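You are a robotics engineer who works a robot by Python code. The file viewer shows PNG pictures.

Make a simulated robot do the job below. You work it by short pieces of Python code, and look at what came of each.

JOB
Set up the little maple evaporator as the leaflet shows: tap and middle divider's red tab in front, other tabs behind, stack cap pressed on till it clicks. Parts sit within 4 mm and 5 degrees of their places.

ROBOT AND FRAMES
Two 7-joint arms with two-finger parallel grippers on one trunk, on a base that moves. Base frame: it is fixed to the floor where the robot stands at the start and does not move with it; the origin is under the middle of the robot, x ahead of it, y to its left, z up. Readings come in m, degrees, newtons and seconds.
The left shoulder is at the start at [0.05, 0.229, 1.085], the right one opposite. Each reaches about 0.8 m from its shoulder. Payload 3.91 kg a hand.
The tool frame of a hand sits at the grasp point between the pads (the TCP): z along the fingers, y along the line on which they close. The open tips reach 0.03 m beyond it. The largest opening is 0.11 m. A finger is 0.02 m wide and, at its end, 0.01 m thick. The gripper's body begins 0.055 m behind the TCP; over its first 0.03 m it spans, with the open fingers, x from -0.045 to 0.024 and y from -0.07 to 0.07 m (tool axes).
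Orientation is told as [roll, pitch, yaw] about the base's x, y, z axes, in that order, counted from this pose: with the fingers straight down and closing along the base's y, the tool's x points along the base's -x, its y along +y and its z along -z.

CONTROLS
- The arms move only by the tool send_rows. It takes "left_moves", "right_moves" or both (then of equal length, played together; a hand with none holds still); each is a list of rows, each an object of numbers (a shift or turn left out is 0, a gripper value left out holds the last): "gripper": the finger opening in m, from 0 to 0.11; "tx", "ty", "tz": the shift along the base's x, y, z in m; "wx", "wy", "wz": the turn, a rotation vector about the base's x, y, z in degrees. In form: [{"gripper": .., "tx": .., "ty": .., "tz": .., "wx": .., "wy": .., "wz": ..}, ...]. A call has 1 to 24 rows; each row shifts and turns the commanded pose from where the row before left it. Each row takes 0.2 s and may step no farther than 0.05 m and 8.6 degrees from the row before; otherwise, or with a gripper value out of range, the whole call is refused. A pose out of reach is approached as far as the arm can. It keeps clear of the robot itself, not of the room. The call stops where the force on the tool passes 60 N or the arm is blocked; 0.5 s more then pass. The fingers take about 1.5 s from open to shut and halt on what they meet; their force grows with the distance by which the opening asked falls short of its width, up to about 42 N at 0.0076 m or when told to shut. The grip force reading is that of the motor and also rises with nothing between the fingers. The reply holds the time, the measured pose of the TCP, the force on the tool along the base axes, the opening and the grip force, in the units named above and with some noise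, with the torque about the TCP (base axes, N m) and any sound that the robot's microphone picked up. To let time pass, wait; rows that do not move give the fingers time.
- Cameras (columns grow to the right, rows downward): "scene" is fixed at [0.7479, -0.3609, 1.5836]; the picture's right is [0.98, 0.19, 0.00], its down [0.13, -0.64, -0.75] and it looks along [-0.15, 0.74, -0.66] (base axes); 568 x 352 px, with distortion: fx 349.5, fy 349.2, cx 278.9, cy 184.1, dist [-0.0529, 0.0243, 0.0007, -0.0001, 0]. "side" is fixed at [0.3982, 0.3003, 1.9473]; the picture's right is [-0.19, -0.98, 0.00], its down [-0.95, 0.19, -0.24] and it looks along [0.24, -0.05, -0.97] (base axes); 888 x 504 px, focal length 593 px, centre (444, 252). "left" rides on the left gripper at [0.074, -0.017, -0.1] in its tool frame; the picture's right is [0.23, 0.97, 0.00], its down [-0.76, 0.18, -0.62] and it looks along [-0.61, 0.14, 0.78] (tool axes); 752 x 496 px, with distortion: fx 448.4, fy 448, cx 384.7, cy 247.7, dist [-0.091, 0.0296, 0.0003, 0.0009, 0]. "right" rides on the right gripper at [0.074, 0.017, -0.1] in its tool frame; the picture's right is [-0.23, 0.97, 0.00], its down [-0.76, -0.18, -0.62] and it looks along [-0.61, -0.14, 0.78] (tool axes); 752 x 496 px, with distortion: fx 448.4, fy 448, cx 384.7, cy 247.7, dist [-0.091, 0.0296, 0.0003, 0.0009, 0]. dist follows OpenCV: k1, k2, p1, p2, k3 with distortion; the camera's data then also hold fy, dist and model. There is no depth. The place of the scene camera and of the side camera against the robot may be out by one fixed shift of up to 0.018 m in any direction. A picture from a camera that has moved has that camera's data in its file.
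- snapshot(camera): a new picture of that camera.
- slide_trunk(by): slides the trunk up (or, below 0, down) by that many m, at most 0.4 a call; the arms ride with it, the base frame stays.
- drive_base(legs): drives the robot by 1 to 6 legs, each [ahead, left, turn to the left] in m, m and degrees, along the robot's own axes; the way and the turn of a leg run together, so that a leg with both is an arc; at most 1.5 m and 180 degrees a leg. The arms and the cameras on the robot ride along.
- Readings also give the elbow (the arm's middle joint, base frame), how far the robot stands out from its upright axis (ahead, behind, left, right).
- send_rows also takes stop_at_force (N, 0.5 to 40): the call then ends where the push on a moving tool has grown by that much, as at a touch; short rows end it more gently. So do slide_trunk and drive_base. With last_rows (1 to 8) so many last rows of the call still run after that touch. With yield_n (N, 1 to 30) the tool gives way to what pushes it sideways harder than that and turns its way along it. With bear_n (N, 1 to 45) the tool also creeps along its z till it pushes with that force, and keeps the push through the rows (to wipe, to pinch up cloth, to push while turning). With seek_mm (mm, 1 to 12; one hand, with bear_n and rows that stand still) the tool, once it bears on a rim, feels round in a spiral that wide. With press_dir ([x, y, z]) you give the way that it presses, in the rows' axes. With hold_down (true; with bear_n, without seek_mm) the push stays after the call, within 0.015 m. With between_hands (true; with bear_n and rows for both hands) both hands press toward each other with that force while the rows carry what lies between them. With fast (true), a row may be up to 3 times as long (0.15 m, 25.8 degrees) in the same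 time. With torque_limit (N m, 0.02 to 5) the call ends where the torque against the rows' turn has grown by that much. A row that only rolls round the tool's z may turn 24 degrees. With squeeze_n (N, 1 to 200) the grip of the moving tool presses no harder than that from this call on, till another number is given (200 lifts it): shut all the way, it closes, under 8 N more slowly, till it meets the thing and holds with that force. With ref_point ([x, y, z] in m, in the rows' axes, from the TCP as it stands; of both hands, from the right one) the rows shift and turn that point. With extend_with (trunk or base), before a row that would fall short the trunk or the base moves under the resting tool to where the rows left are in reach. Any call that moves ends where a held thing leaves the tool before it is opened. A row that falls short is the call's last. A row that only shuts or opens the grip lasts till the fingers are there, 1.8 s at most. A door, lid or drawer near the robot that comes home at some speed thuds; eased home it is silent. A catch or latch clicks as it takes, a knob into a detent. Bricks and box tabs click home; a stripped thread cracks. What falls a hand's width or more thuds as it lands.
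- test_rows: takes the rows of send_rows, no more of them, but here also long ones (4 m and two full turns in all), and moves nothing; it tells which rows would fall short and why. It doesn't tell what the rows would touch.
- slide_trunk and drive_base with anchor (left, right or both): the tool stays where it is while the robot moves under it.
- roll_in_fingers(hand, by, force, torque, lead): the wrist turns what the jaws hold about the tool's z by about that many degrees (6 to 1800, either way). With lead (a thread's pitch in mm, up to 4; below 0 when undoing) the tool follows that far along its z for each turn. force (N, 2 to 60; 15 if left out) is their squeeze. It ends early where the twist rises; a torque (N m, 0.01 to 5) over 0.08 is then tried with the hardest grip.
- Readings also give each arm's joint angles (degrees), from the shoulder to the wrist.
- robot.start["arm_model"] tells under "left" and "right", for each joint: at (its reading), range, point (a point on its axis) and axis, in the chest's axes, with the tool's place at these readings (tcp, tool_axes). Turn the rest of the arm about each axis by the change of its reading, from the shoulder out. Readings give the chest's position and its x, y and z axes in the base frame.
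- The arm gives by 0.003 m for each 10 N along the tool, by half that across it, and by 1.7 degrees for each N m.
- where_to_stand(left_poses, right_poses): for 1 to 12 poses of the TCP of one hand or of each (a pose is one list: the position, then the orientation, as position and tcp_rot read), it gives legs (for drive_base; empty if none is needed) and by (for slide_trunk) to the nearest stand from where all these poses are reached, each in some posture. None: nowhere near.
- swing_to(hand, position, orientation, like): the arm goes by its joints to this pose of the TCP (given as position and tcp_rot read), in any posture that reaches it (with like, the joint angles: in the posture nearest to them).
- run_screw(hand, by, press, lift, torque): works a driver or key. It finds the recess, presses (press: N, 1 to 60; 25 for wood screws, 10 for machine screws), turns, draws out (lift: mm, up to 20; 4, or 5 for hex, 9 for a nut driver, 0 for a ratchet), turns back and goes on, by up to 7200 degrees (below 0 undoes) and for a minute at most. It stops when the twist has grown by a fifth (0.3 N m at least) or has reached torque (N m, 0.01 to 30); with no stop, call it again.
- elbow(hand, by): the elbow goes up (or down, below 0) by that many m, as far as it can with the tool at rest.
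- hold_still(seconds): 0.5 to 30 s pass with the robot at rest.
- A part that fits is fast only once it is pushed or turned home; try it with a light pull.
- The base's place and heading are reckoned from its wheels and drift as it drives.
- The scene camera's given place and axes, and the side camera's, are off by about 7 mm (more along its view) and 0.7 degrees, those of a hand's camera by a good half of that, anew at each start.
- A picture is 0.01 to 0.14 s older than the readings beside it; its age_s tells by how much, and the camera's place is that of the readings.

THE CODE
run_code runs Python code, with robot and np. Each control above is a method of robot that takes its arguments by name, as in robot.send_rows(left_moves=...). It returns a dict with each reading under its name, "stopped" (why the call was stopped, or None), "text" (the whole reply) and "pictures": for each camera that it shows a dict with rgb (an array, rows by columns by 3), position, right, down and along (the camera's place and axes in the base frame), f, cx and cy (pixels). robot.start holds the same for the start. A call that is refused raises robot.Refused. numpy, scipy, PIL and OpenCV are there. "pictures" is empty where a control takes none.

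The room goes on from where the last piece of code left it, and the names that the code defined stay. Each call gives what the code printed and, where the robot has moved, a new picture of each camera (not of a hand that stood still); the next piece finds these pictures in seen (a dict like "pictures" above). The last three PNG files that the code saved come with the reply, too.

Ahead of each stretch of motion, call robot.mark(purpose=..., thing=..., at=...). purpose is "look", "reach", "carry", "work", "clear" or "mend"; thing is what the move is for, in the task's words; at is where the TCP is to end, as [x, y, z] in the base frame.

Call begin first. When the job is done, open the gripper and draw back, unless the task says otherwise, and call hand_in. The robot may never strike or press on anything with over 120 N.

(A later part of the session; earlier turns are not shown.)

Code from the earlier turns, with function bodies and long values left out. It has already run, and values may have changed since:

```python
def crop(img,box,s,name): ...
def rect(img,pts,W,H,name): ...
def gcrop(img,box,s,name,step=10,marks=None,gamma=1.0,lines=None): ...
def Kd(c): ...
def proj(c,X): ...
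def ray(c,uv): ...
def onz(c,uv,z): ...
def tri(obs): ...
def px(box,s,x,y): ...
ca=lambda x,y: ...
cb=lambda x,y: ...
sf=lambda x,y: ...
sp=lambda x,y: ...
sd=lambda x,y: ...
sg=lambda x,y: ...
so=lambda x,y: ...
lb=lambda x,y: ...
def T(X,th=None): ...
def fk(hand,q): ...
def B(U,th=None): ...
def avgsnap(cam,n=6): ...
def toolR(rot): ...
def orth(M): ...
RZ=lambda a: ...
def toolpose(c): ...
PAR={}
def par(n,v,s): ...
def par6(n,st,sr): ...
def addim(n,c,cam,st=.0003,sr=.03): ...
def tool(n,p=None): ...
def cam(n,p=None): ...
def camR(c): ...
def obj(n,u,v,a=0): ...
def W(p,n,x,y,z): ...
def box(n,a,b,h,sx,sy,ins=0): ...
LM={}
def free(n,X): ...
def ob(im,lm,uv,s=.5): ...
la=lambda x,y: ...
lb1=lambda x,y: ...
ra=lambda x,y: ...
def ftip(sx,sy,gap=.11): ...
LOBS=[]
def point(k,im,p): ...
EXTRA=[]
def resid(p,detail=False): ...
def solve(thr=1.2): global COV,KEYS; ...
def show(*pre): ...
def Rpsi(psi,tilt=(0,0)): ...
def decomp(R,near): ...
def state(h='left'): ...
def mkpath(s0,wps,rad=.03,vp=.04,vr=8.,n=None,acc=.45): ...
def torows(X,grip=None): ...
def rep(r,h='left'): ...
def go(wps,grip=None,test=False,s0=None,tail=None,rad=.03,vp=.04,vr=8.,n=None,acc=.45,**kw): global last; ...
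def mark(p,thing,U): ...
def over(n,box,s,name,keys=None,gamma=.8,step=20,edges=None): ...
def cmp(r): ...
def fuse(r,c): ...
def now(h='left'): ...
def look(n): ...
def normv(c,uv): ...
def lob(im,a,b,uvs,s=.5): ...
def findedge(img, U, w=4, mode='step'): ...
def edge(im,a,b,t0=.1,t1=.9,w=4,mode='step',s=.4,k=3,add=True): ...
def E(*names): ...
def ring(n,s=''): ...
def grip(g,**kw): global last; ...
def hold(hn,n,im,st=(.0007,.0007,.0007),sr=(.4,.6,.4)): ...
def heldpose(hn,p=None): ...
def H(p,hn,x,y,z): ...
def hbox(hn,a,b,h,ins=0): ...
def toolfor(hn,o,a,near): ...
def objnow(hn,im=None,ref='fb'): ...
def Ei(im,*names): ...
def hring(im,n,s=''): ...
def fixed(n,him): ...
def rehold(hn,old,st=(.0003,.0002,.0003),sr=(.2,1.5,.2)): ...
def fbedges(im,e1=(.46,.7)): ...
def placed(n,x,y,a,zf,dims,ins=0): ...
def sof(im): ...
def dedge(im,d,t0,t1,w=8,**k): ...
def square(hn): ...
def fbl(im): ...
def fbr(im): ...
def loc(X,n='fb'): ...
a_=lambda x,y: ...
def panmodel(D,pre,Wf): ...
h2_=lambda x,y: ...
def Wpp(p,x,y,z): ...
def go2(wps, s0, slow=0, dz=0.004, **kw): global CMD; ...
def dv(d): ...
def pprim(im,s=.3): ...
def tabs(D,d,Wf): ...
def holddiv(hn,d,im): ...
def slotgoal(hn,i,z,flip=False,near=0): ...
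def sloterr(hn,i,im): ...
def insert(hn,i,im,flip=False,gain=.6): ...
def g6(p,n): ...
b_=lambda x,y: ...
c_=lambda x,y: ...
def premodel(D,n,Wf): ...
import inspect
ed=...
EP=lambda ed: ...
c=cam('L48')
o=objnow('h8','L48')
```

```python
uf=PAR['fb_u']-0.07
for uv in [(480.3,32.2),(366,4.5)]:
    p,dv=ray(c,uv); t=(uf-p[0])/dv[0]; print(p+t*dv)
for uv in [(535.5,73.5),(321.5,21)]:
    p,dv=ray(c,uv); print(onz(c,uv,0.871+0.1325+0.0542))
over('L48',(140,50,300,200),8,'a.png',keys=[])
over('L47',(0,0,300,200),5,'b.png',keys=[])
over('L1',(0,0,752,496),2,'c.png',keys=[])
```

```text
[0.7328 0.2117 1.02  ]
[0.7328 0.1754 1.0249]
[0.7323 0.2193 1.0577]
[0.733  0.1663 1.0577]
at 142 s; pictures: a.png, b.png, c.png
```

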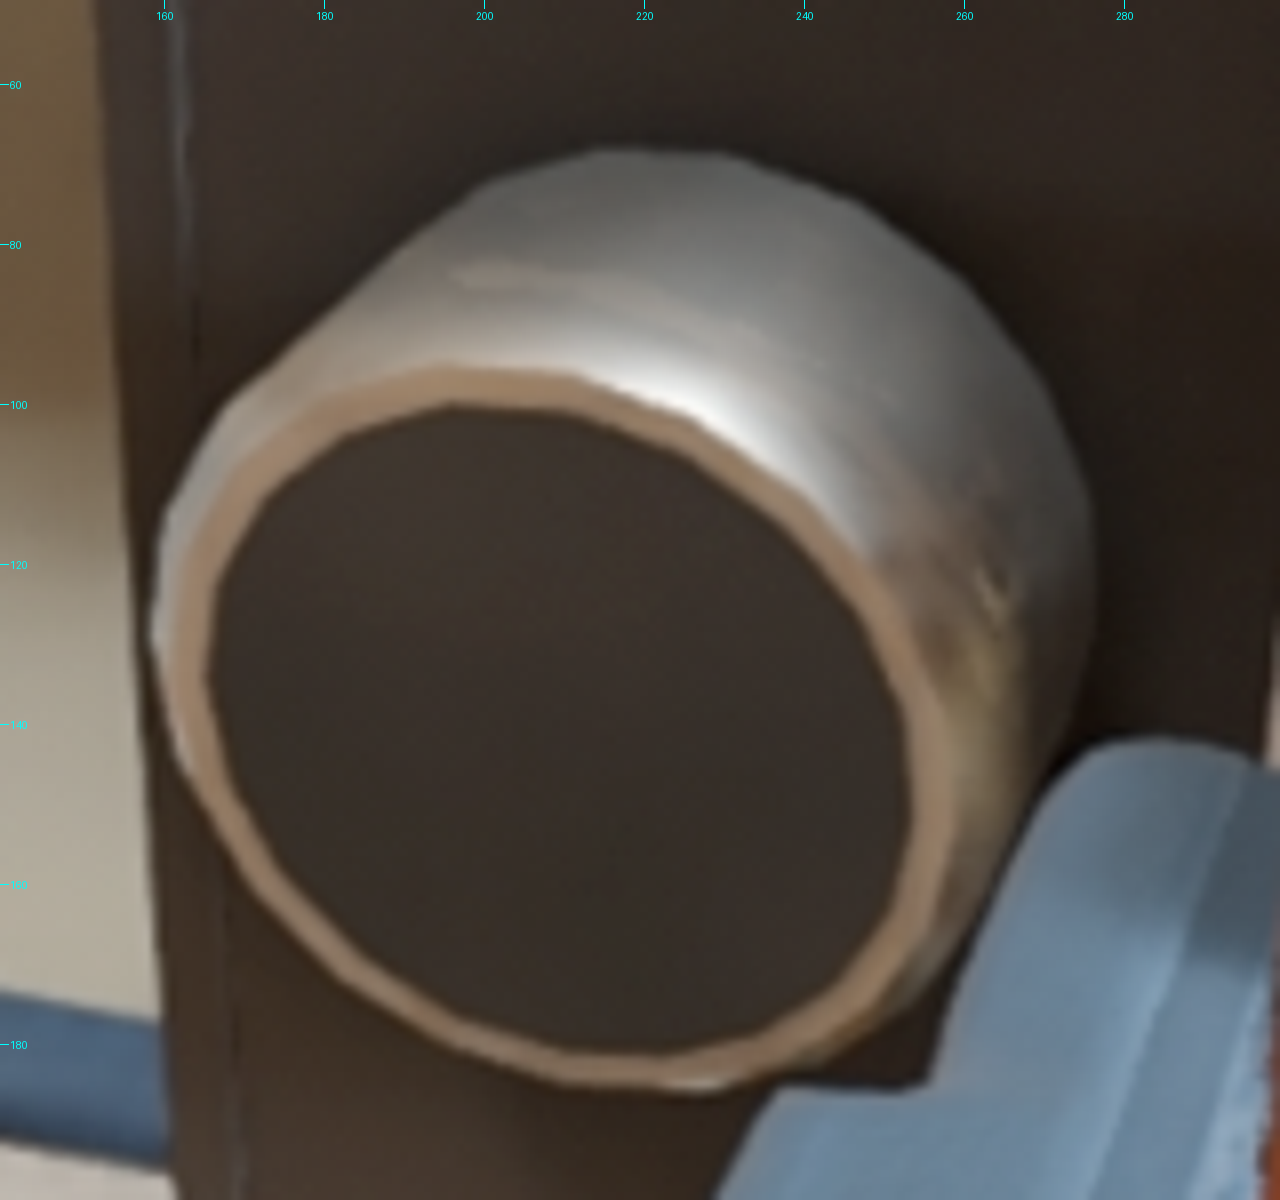

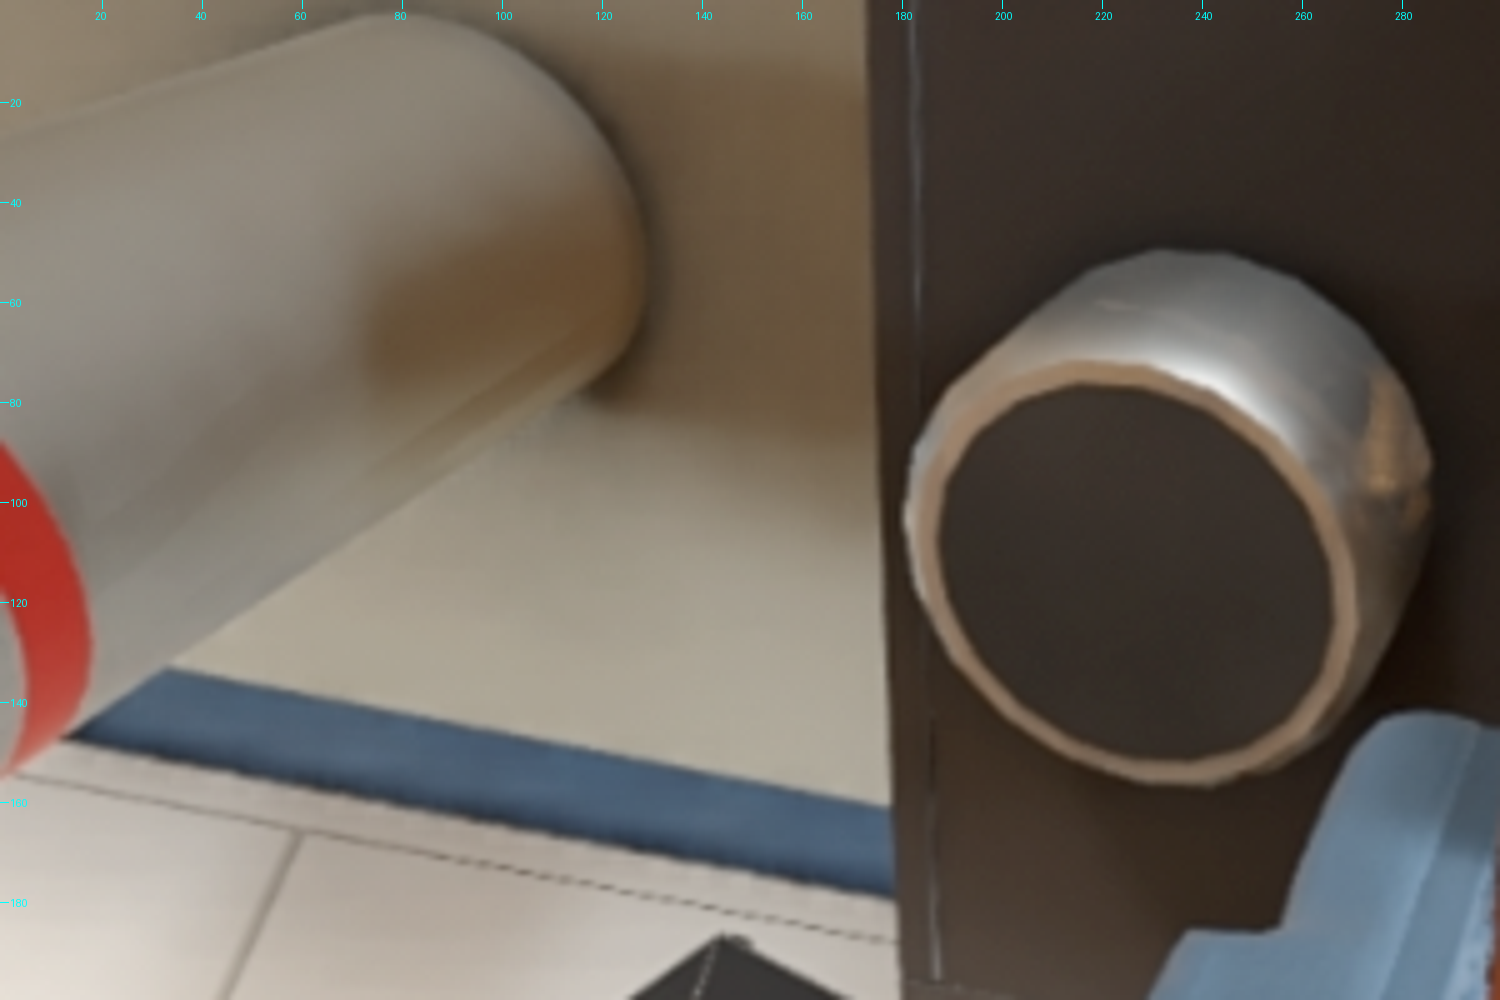

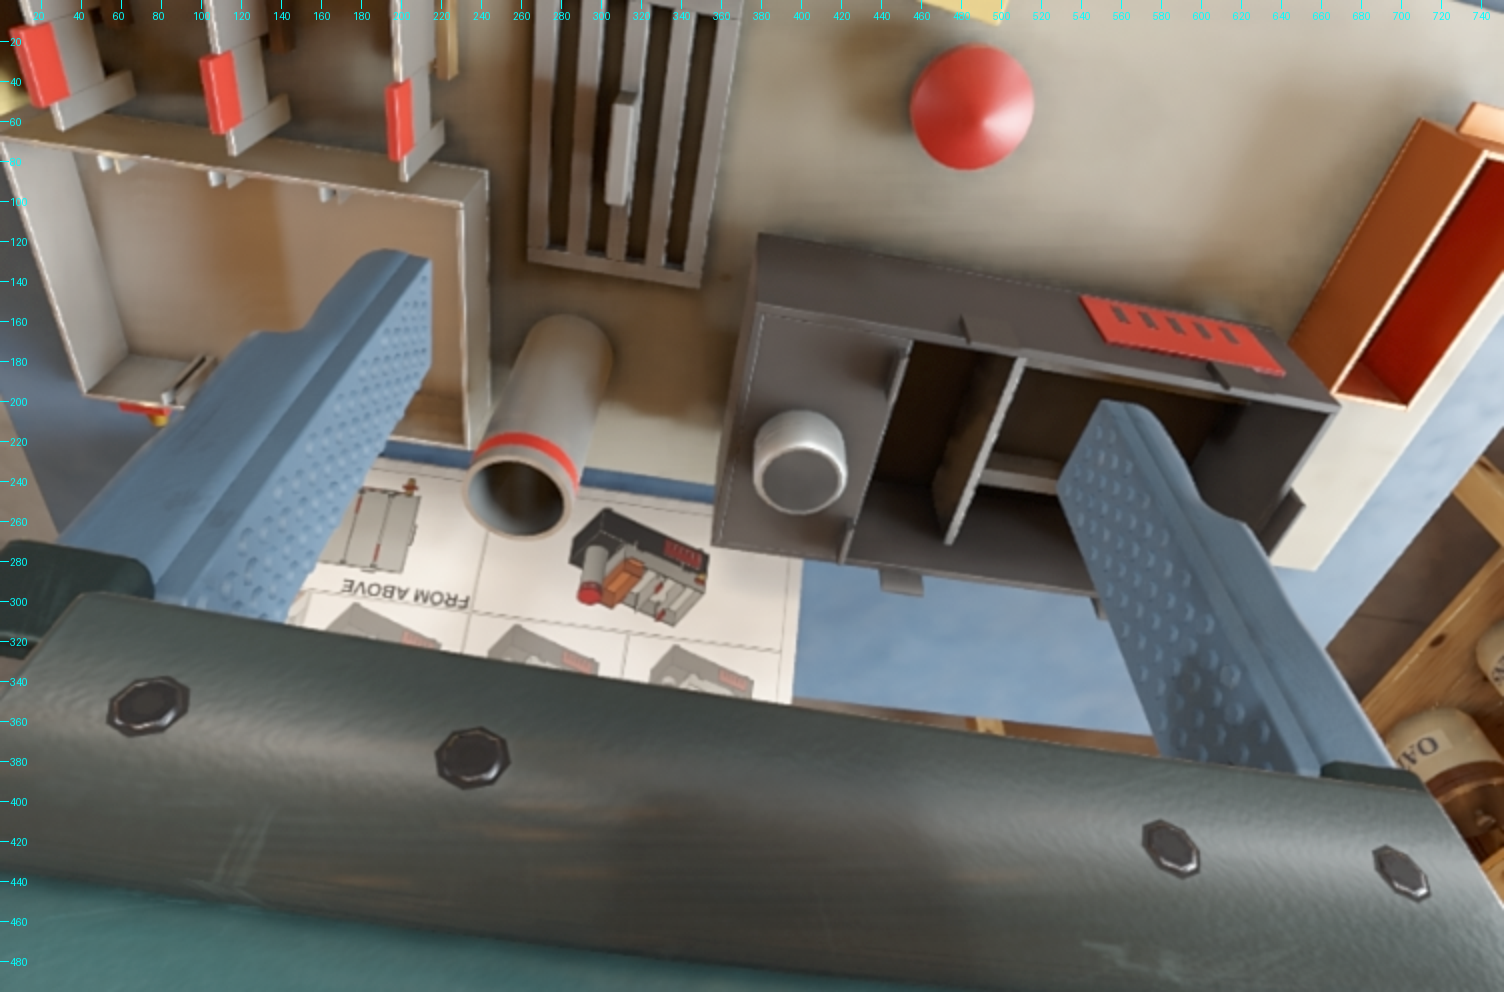

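```python
edge('L48','ppo_BR','ppo_BL',0.35,0.7,w=3)
edge('L48','ppi_BR','ppi_BL',0.35,0.7,w=3)
edge('L48','ppi_FR','ppi_BR',0.03,0.25,w=4)
edge('L48','fb_BR','fb_FR',0.03,0.8,w=3)
edge('L48','fb_BR','fb_BL',0.005,0.05,w=3)
solve()
from scipy.ndimage import map_coordinates, gaussian_filter1d
from scipy.optimize import least_squares as LSQ
def cpts(C,R,a0=0,a1=360,n=60):
    a=np.radians(np.linspace(a0,a1,n)); return np.c_[C[0]+R*np.cos(a),C[1]+R*np.sin(a),np.full(n,C[2])]
def cedge(im,P,w=3,minc=6):
    c=cam(im); U=np.array(proj(c,P))[:,:2]; tg=np.gradient(U,axis=0); nn=np.c_[tg[:,1],-tg[:,0]]; nn/=np.linalg.norm(nn,axis=1)[:,None]
    img=c['rgb'].astype(float); out=[]
    ts=np.arange(-w,w+.01,0.1)
    for u,nv in zip(U,nn):
        q=u+ts[:,None]*nv
        if q.min()<1 or q[:,0].max()>img.shape[1]-2 or q[:,1].max()>img.shape[0]-2: continue
        pr=np.stack([map_coordinates(img[...,k],[q[:,1]-OFF,q[:,0]-OFF],order=1) for k in range(3)],1)
        g_=np.linalg.norm(gaussian_filter1d(pr,5,axis=0,order=1,mode='nearest'),axis=1)*10
        j=g_.argmax()
        if 3<j<len(ts)-4 and g_[j]>minc: out.append(q[j])
    return np.array(out)
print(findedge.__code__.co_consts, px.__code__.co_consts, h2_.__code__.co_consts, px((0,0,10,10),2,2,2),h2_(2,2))
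print(np.array(proj(cam('L48'),cpts(LM['collar'](PAR),0.018,n=4))))
```

```text
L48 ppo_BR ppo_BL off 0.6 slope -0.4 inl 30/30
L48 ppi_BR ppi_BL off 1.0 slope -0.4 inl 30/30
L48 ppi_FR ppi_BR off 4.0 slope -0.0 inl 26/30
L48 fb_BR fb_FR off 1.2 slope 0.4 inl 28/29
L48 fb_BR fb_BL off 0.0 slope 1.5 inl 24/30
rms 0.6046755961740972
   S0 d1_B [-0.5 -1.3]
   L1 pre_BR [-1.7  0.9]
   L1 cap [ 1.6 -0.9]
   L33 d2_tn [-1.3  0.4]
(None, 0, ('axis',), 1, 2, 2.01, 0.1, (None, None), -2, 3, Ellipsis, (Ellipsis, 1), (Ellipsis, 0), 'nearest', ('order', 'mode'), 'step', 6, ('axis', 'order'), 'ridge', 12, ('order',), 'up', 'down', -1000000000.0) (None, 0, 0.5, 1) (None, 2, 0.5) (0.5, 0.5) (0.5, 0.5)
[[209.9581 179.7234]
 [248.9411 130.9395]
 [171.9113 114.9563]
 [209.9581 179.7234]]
at 142 s; pictures: none, as the robot has not moved
```

```python
OFF=0
print([round(PAR['imL48_%s%d'%(a,i)]*1000,2) for a in 'tr' for i in range(3)], sloterr('h8',3,'L48'))
def circres(im,uv,C,R):
    c=cam(im); U=np.array(proj(c,cpts(C,R,n=721)))
    cc=np.array(proj(c,np.array([C])))[0]
    d=uv[:,None,:]-U[None]; j=(d**2).sum(2).argmin(1); j=np.clip(j,1,719)
    tg=U[j+1]-U[j-1]; nn=np.c_[tg[:,1],-tg[:,0]]; nn/=np.linalg.norm(nn,axis=1)[:,None]
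    return ((uv-U[j])*nn).sum(1)
def fitz(im,pts,z):
    X=np.array([onz(cam(im),p,z) for p in pts])
    f=LSQ(lambda q:np.hypot(X[:,0]-q[0],X[:,1]-q[1])-q[2],[*X[:,:2].mean(0),0.02],loss='cauchy',f_scale=0.0003); return f.x
bx=(140,50,300,200)
p_in=[px(bx,8,*p) for p in [(455,405),(205,680),(915,800),(660,1055),(340,950),(800,540),(270,495),(850,980)]]
for z in (0.997,0.999,1.001): print(z,fitz('L48',p_in,z))
p_b=[px(bx,8,*p) for p in [(490,182),(600,148),(725,150),(860,200),(970,280),(1045,380),(1095,510),(1095,630)]]
print(fitz('L48',p_b,0.971))
q=fitz('L48',p_in,0.999)
CO={}
for im in ['L48','L47','L42','L43','L1','L41','L44']:
    try:
        e=cedge(im,cpts([q[0],q[1],0.999],q[2]),w=2.5); CO[im]=e
        print(im,len(e),fitz(im,e,0.999),fitz(im,e,1.001), cam(im)['position'])
    except Exception as ex: print(im,ex)
def CE(C,R,n=37,a0=0,a1=360):
    P=cpts(C,R,a0,a1,n); return list(zip(P[:-1],P[1:]))
over('L48',(0,0,752,400),2,'a.png',keys=[],edges=EP(ed)+CE([q[0],q[1],0.999],q[2]))
over('L42',(0,0,752,400),2,'b.png',keys=[],edges=EP(ed)+CE([q[0],q[1],0.999],q[2]))
```

```text
[np.float64(0.39), np.float64(-0.74), np.float64(-0.77), np.float64(-1.13), np.float64(-0.08), np.float64(-0.09)] (array([ 0.3099, -0.2882, 31.6347]), array([-0.0925, -0.2258, -0.1228]))
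0.997 [0.8045 0.1218 0.0187]
0.999 [0.8034 0.1224 0.0185]
1.001 [0.8023 0.123  0.0183]
[0.8025 0.1227 0.0221]
L48 60 [0.8033 0.1224 0.0184] [0.8022 0.123  0.0181] [0.7088 0.1752 1.1686]
L47 60 [0.8035 0.1225 0.0184] [0.8025 0.1231 0.0183] [0.7097 0.1761 1.196 ]
L42 60 [0.8035 0.1224 0.0185] [0.8027 0.1233 0.0183] [0.7283 0.2088 1.1876]
L43 43 [0.8035 0.1225 0.019 ] [0.8024 0.1237 0.0187] [0.7276 0.2082 1.136 ]
L1 60 [0.8042 0.1236 0.0196] [0.8027 0.1233 0.0195] [0.5477 0.0616 1.3415]
L41 too many indices for array: array is 1-dimensional, but 2 were indexed
L44 too many indices for array: array is 1-dimensional, but 2 were indexed
at 142 s; pictures: a.png, b.png
```

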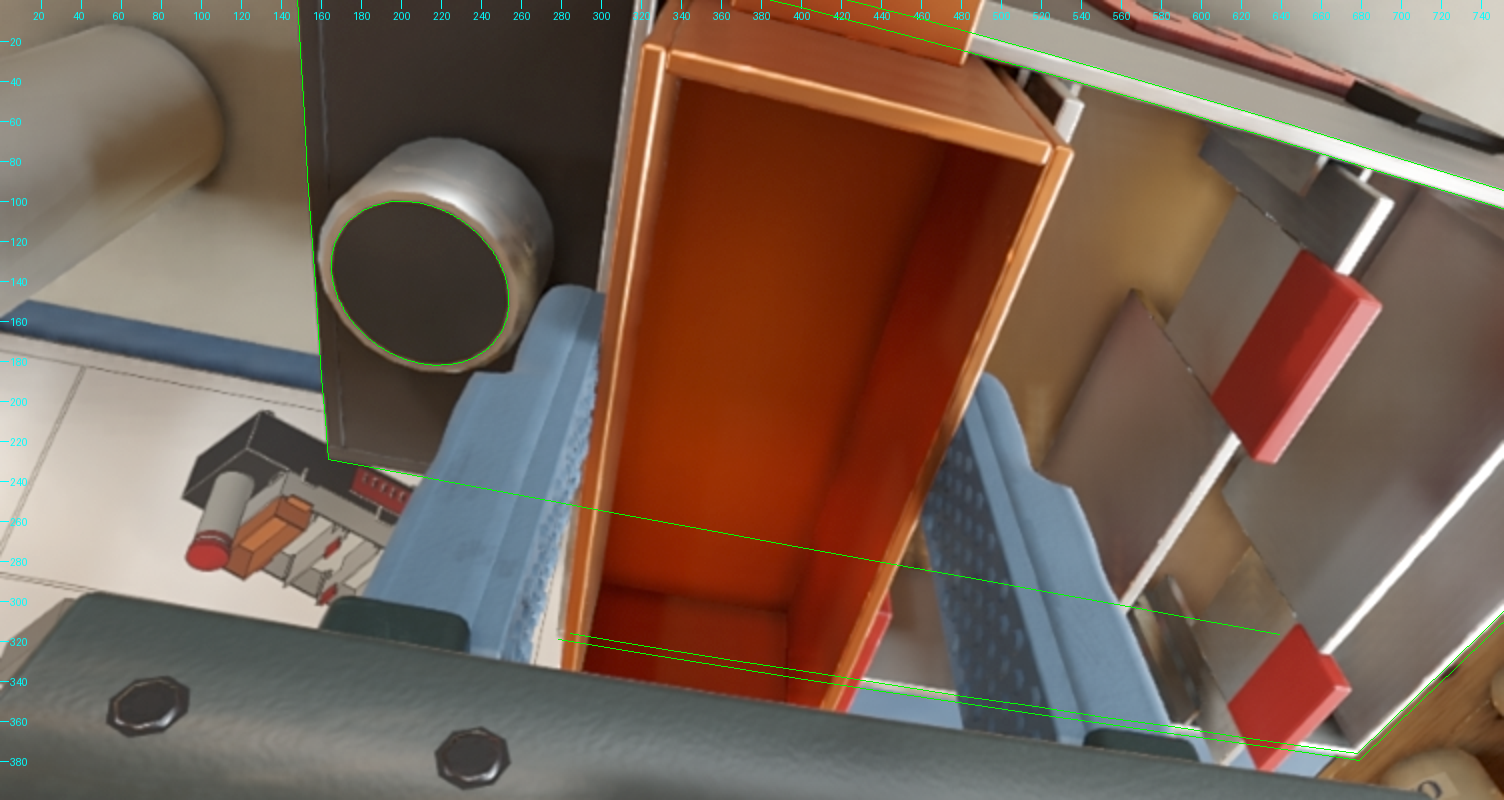

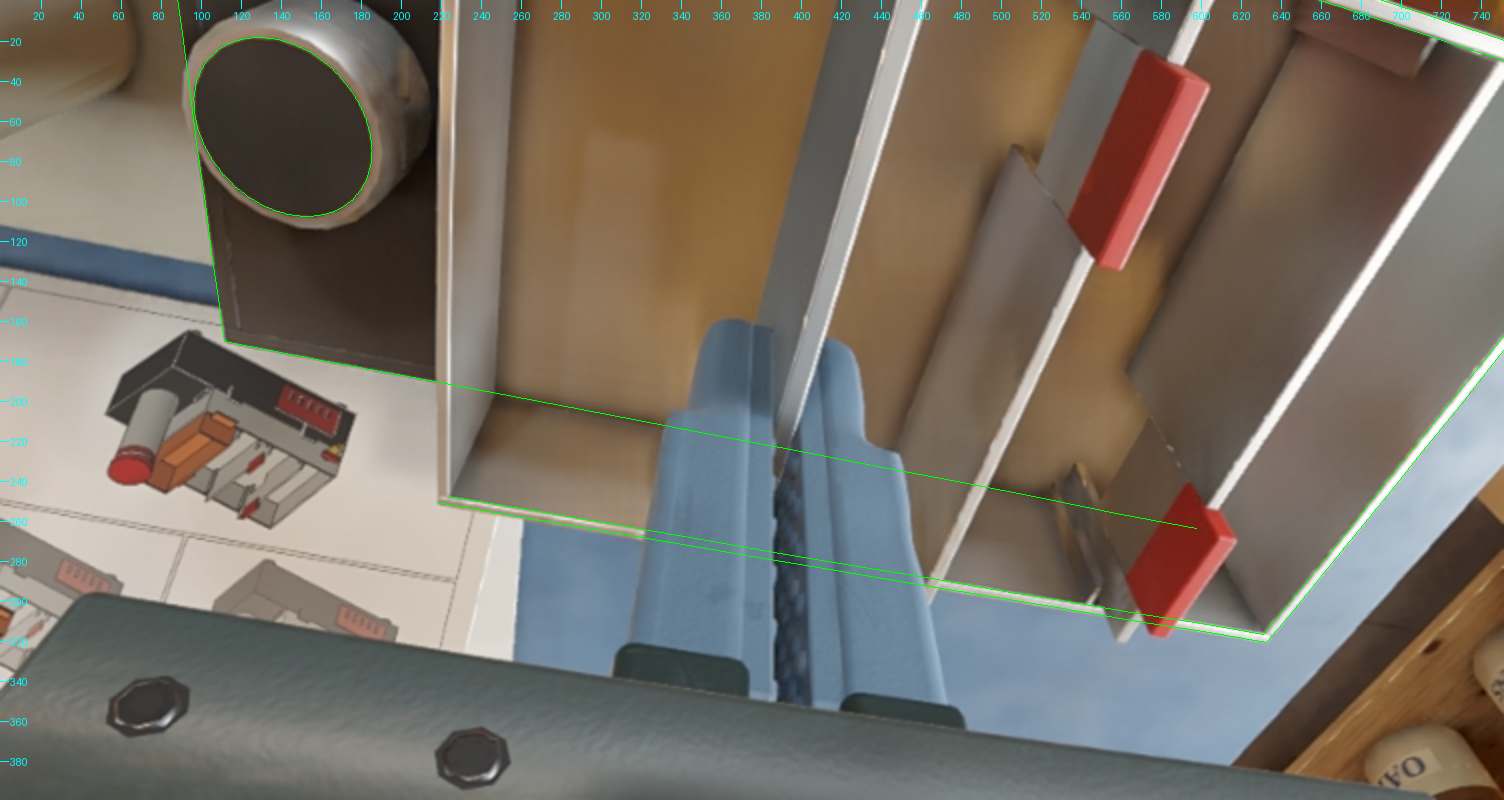

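```python
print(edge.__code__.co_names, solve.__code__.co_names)
bx=(0,0,300,200)
pb=[px(bx,5,*p) for p in [(400,14),(450,20),(520,55),(590,120),(635,200),(650,270),(640,330),(615,365)]]
print('base L47',fitz('L47',pb,0.871))
q=fitz('L47',pb,0.871)
st=LM['stack'](PAR)
for im in ['L1','L2','S48','C48']:
    for R in (0.0265,0.0225):
        try:
            e=cedge(im,cpts(st,R),w=1.8); print(im,R,len(e),fitz(im,e,1.011))
        except Exception as ex: print(im,ex)
eds=CE(st,0.026)+CE(st,0.023)+CE([st[0],st[1],0.871],0.026)
over('L1',(210,140,330,280),8,'a.png',keys=[],edges=eds)
over('L48',(0,0,200,200),5,'b.png',keys=[],edges=eds)
over('L2',(0,0,752,400),2,'c.png',keys=[],edges=eds)
```

```text
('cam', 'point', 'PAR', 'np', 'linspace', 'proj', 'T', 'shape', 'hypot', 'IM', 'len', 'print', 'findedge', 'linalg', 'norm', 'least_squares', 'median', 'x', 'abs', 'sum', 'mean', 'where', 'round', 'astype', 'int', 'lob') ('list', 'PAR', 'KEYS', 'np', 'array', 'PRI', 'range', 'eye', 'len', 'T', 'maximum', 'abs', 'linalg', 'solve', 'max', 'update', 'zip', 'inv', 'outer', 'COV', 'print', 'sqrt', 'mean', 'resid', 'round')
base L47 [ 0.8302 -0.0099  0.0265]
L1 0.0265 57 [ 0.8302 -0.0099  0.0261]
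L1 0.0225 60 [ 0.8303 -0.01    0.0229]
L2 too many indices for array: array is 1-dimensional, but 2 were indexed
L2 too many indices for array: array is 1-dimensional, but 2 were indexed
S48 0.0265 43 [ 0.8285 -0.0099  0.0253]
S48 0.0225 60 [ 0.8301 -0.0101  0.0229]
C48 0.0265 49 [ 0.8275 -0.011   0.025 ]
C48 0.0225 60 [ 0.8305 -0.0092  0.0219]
at 142 s; pictures: a.png, b.png, c.png
```

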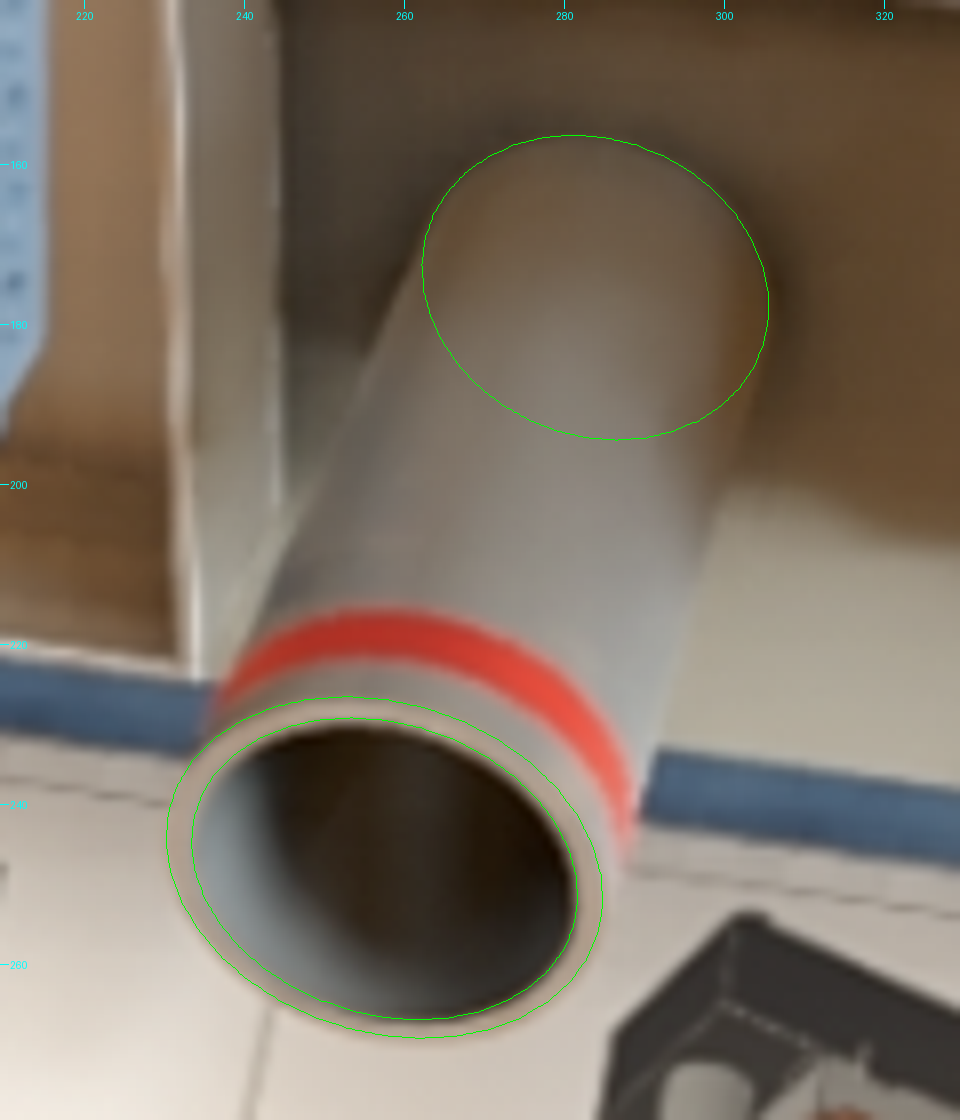

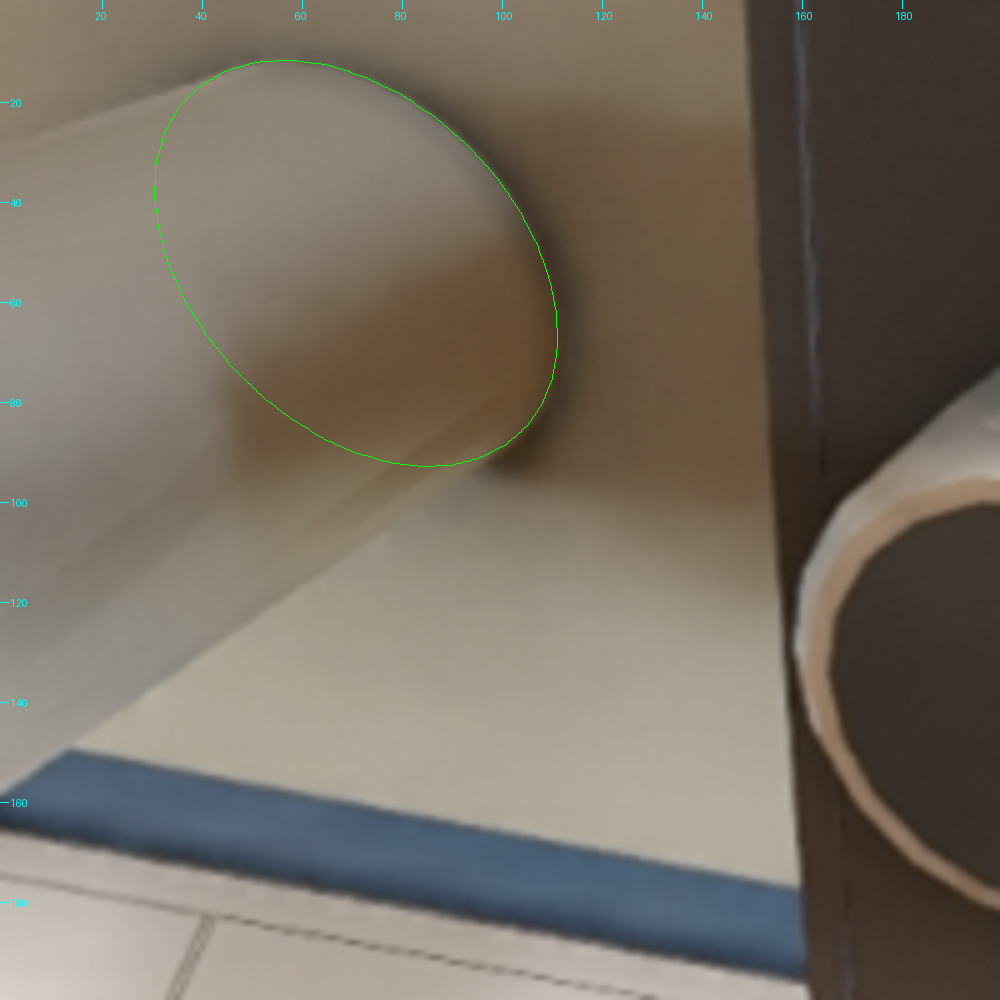

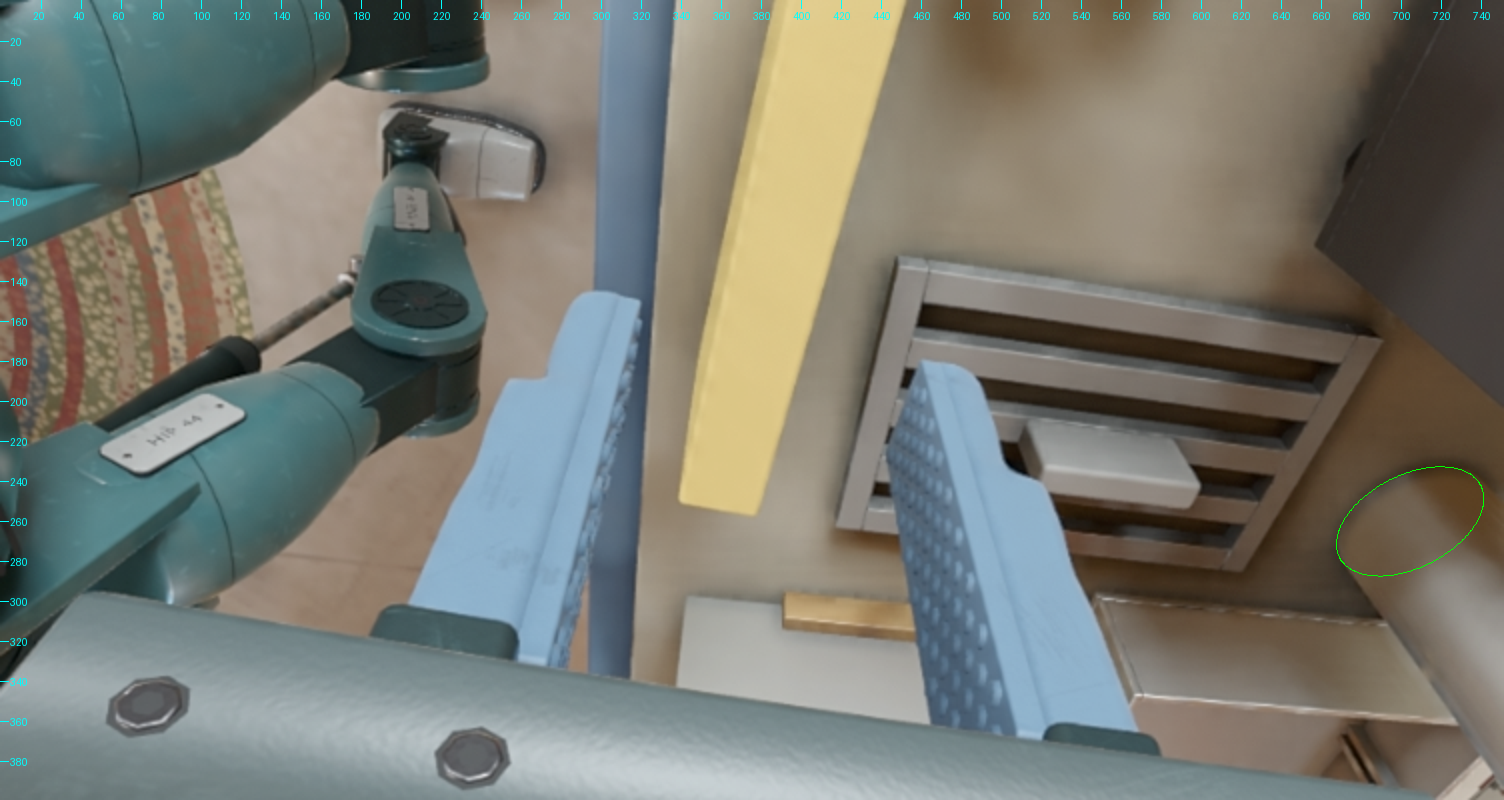

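```python
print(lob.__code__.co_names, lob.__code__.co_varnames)
s=state(); print(s)
ST=np.array([0.8302,-0.0099])
w=[[s[0],s[1],1.112,0.4,0,0],[ST[0],ST[1]+0.03,1.10,0,0,0],[ST[0],ST[1],1.07,0,0,0],[ST[0],ST[1],1.006,0,0,0]]
r=go2(w,s,slow=3,dz=0.005,rad=0.02,test=True)
print(r if not isinstance(r,dict) else r.get('text'))
```

```text
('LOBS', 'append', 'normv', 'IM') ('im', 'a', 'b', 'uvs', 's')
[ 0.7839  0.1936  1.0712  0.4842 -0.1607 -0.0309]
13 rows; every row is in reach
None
at 142 s; pictures: scene, side
```

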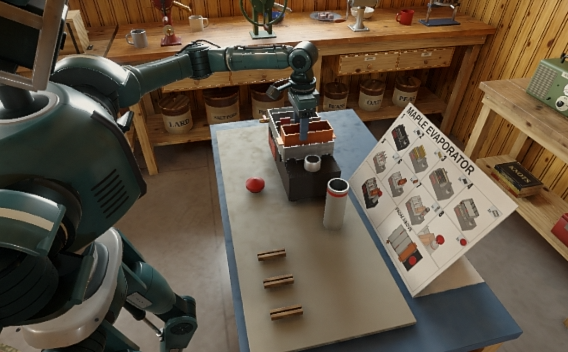

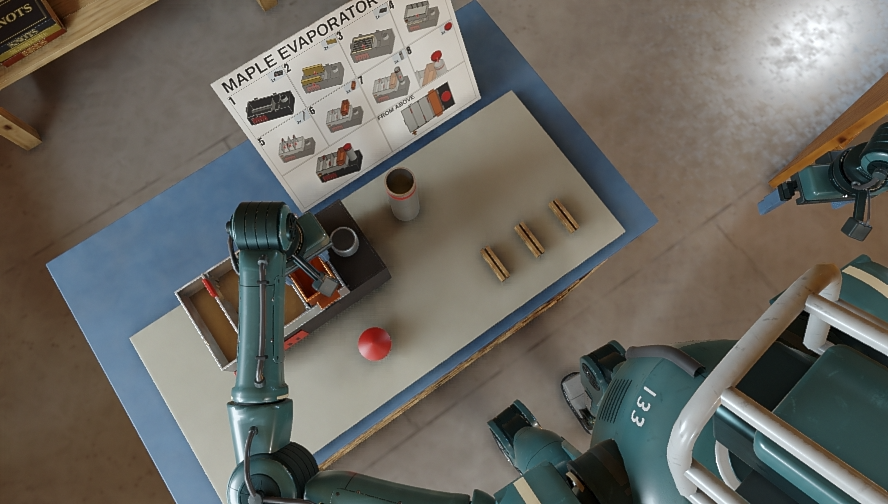

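```python
n0=len(LOBS)
bad=[i for i,o in enumerate(LOBS) if o[0]=='L48' and 'ppi_FR' in o[:3]]
print(bad)
for i in bad[::-1]: LOBS.pop(i)
s0=np.array([0.78345,0.19255,s[2],0.45,0,0.09])
mark('clear','preheater',[s0[0],s0[1],1.112])
grip(0.074)
mark('reach','stack',[ST[0],ST[1],1.006])
w=[[s0[0],s0[1],1.116,0.45,0,0],[ST[0]-0.004,ST[1]+0.02,1.10,0,0,0],[ST[0],ST[1],1.065,0,0,0],[ST[0],ST[1],1.006,0,0,0]]
r=go2(w,s0,slow=3,dz=0.006,rad=0.02)
look('L49'); fixed('49','L49')
print(state(),CMD)
eds=CE([*ST,1.011],0.026)+CE([*ST,1.011],0.023)+CE([*ST,0.871],0.026)
over('L49',(0,0,752,496),2,'a.png',keys=[],edges=eds+EP(ed))
```

```text
[188]
t 142.3 pose [ 784.2  193.4 1071.4] [ 0.49 -0.19 -0.05] F [ 0.7 -0.6  0.5] M [ 0.    0.   -0.03] gap 0.0744 0.1 q [81.2, 49.8, -73.2, 83.0, 83.2, -99.1, 35.0] elb [0.528  0.3445 1.2166] stop None
   | left_mean force: [0.11, 0.13, -1.02]
   | right_mean force: [-0.47, -0.14, 0.03]
   | left joints allow a turn about the tool's z of: [200.0, -140.0]
   | stops so far: 1
t 145.4 pose [ 830.6  -10.6 1005.7] [ 0.02 -0.1  -0.21] F [ 0.  -0.2 -1.1] M [-0.02 -0.01 -0.01] gap 0.0744 0.2 q [78.5, 17.1, -77.4, 61.3, 75.9, -92.5, 45.4] elb [0.6064 0.1908 1.184 ] stop None
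   | left joints allow a turn about the tool's z of: [210.0, -130.0]
   | stops so far: 1
cmd [ 830.2   -9.9 1006. ] [0. 0. 0.]
[ 0.8306 -0.0106  1.0057  0.021  -0.0982 -0.214 ] [ 0.8302 -0.0099  1.006   0.      0.      0.    ]
at 145 s; pictures: scene, left, side, a.png
```

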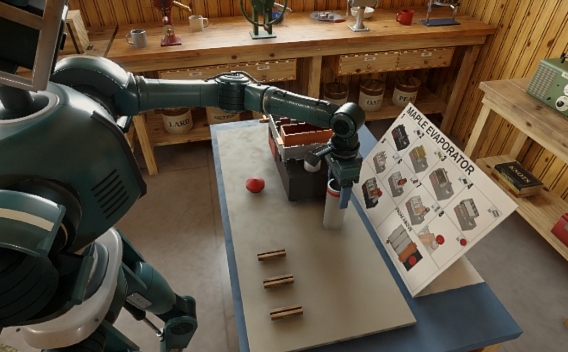

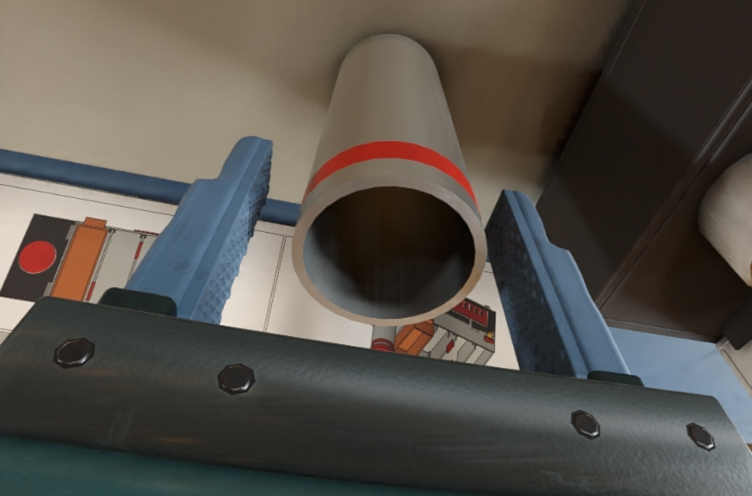

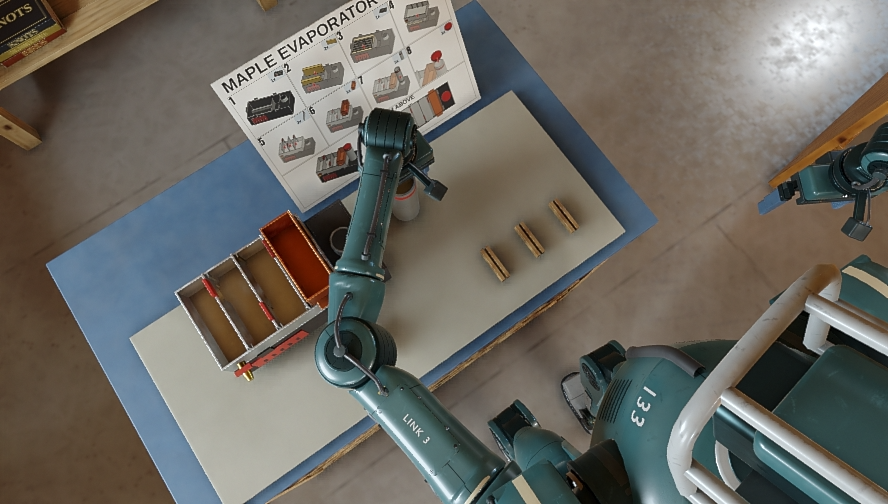

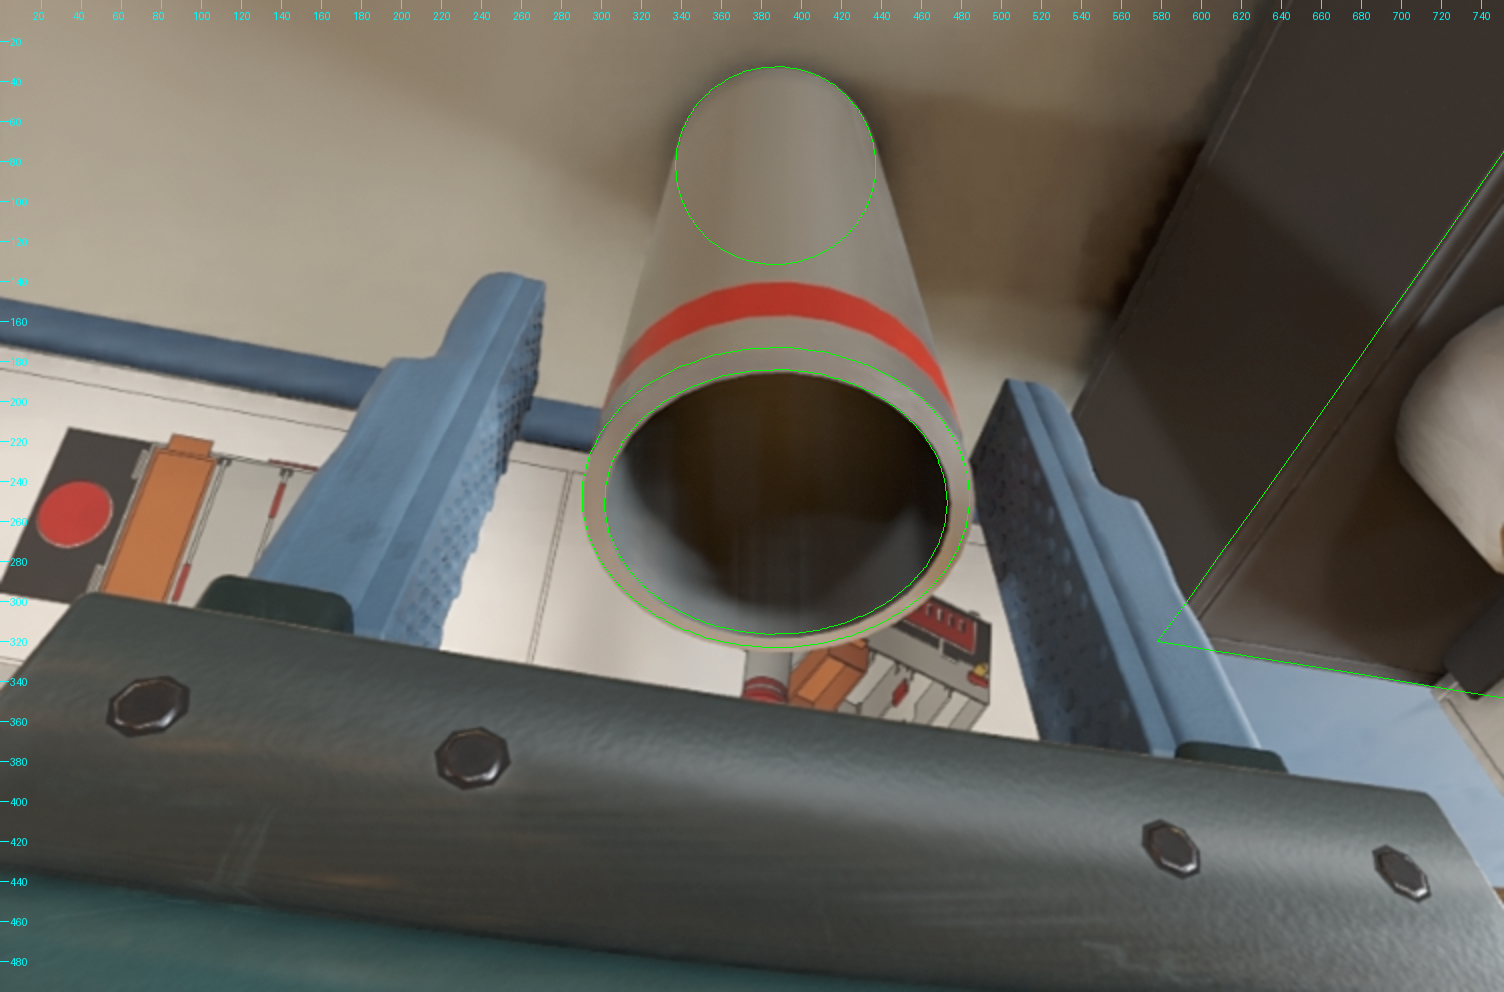

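```python
grip(0.0)
look('L50')
COL=np.array([0.8028,0.1227])
mark('carry','stack',[COL[0],COL[1],1.106])
w=[[ST[0],ST[1],1.156,0,0,0],[COL[0],COL[1],1.164,0,0,0],[COL[0],COL[1],1.145,0,0,0]]
r=go2(w,CMD.copy(),slow=2,dz=0.004,rad=0.035)
look('L51'); fixed('51','L51')
print(state(),CMD)
s=state()
eds=CE([s[0],s[1],s[2]+0.005],0.026)+CE([s[0],s[1],s[2]+0.005],0.023)+CE([s[0],s[1],s[2]-0.135],0.026)+CE([*COL,0.971],0.022)
over('L51',(0,0,752,496),2,'a.png',keys=[],edges=eds+EP(ed))
```

```text
t 146.5 pose [ 830.7  -10.6 1005.6] [ 0.02 -0.08 -0.25] F [0.1 0.9 0.3] M [ 0.03 -0.01 -0.01] gap 0.0531 41.6 q [78.5, 17.1, -77.4, 61.3, 75.9, -92.4, 45.4] elb [0.6064 0.1908 1.184 ] stop None
   | left_mean force: [-0.32, 0.17, -0.08]
   | right_mean force: [-0.09, 0.12, 0.08]
   | left joints allow a turn about the tool's z of: [210.0, -130.0]
   | stops so far: 1
t 149.0 pose [ 803.9  120.9 1144.9] [-0.    0.02 -0.26] F [-0.1 -0.3 -1.8] M [-0.03  0.01  0.  ] gap 0.0531 42.1 q [94.2, 38.3, -79.7, 75.8, 89.9, -103.2, 40.5] elb [0.5674 0.2939 1.264 ] stop None
   | left joints allow a turn about the tool's z of: [210.0, -130.0]
   | stops so far: 1
cmd [ 802.8  122.7 1145. ] [0. 0. 0.]
[ 0.8039  0.1209  1.1449 -0.0038  0.0233 -0.2631] [0.8028 0.1227 1.145  0.     0.     0.    ]
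at 149 s; pictures: scene, left, side, a.png
```

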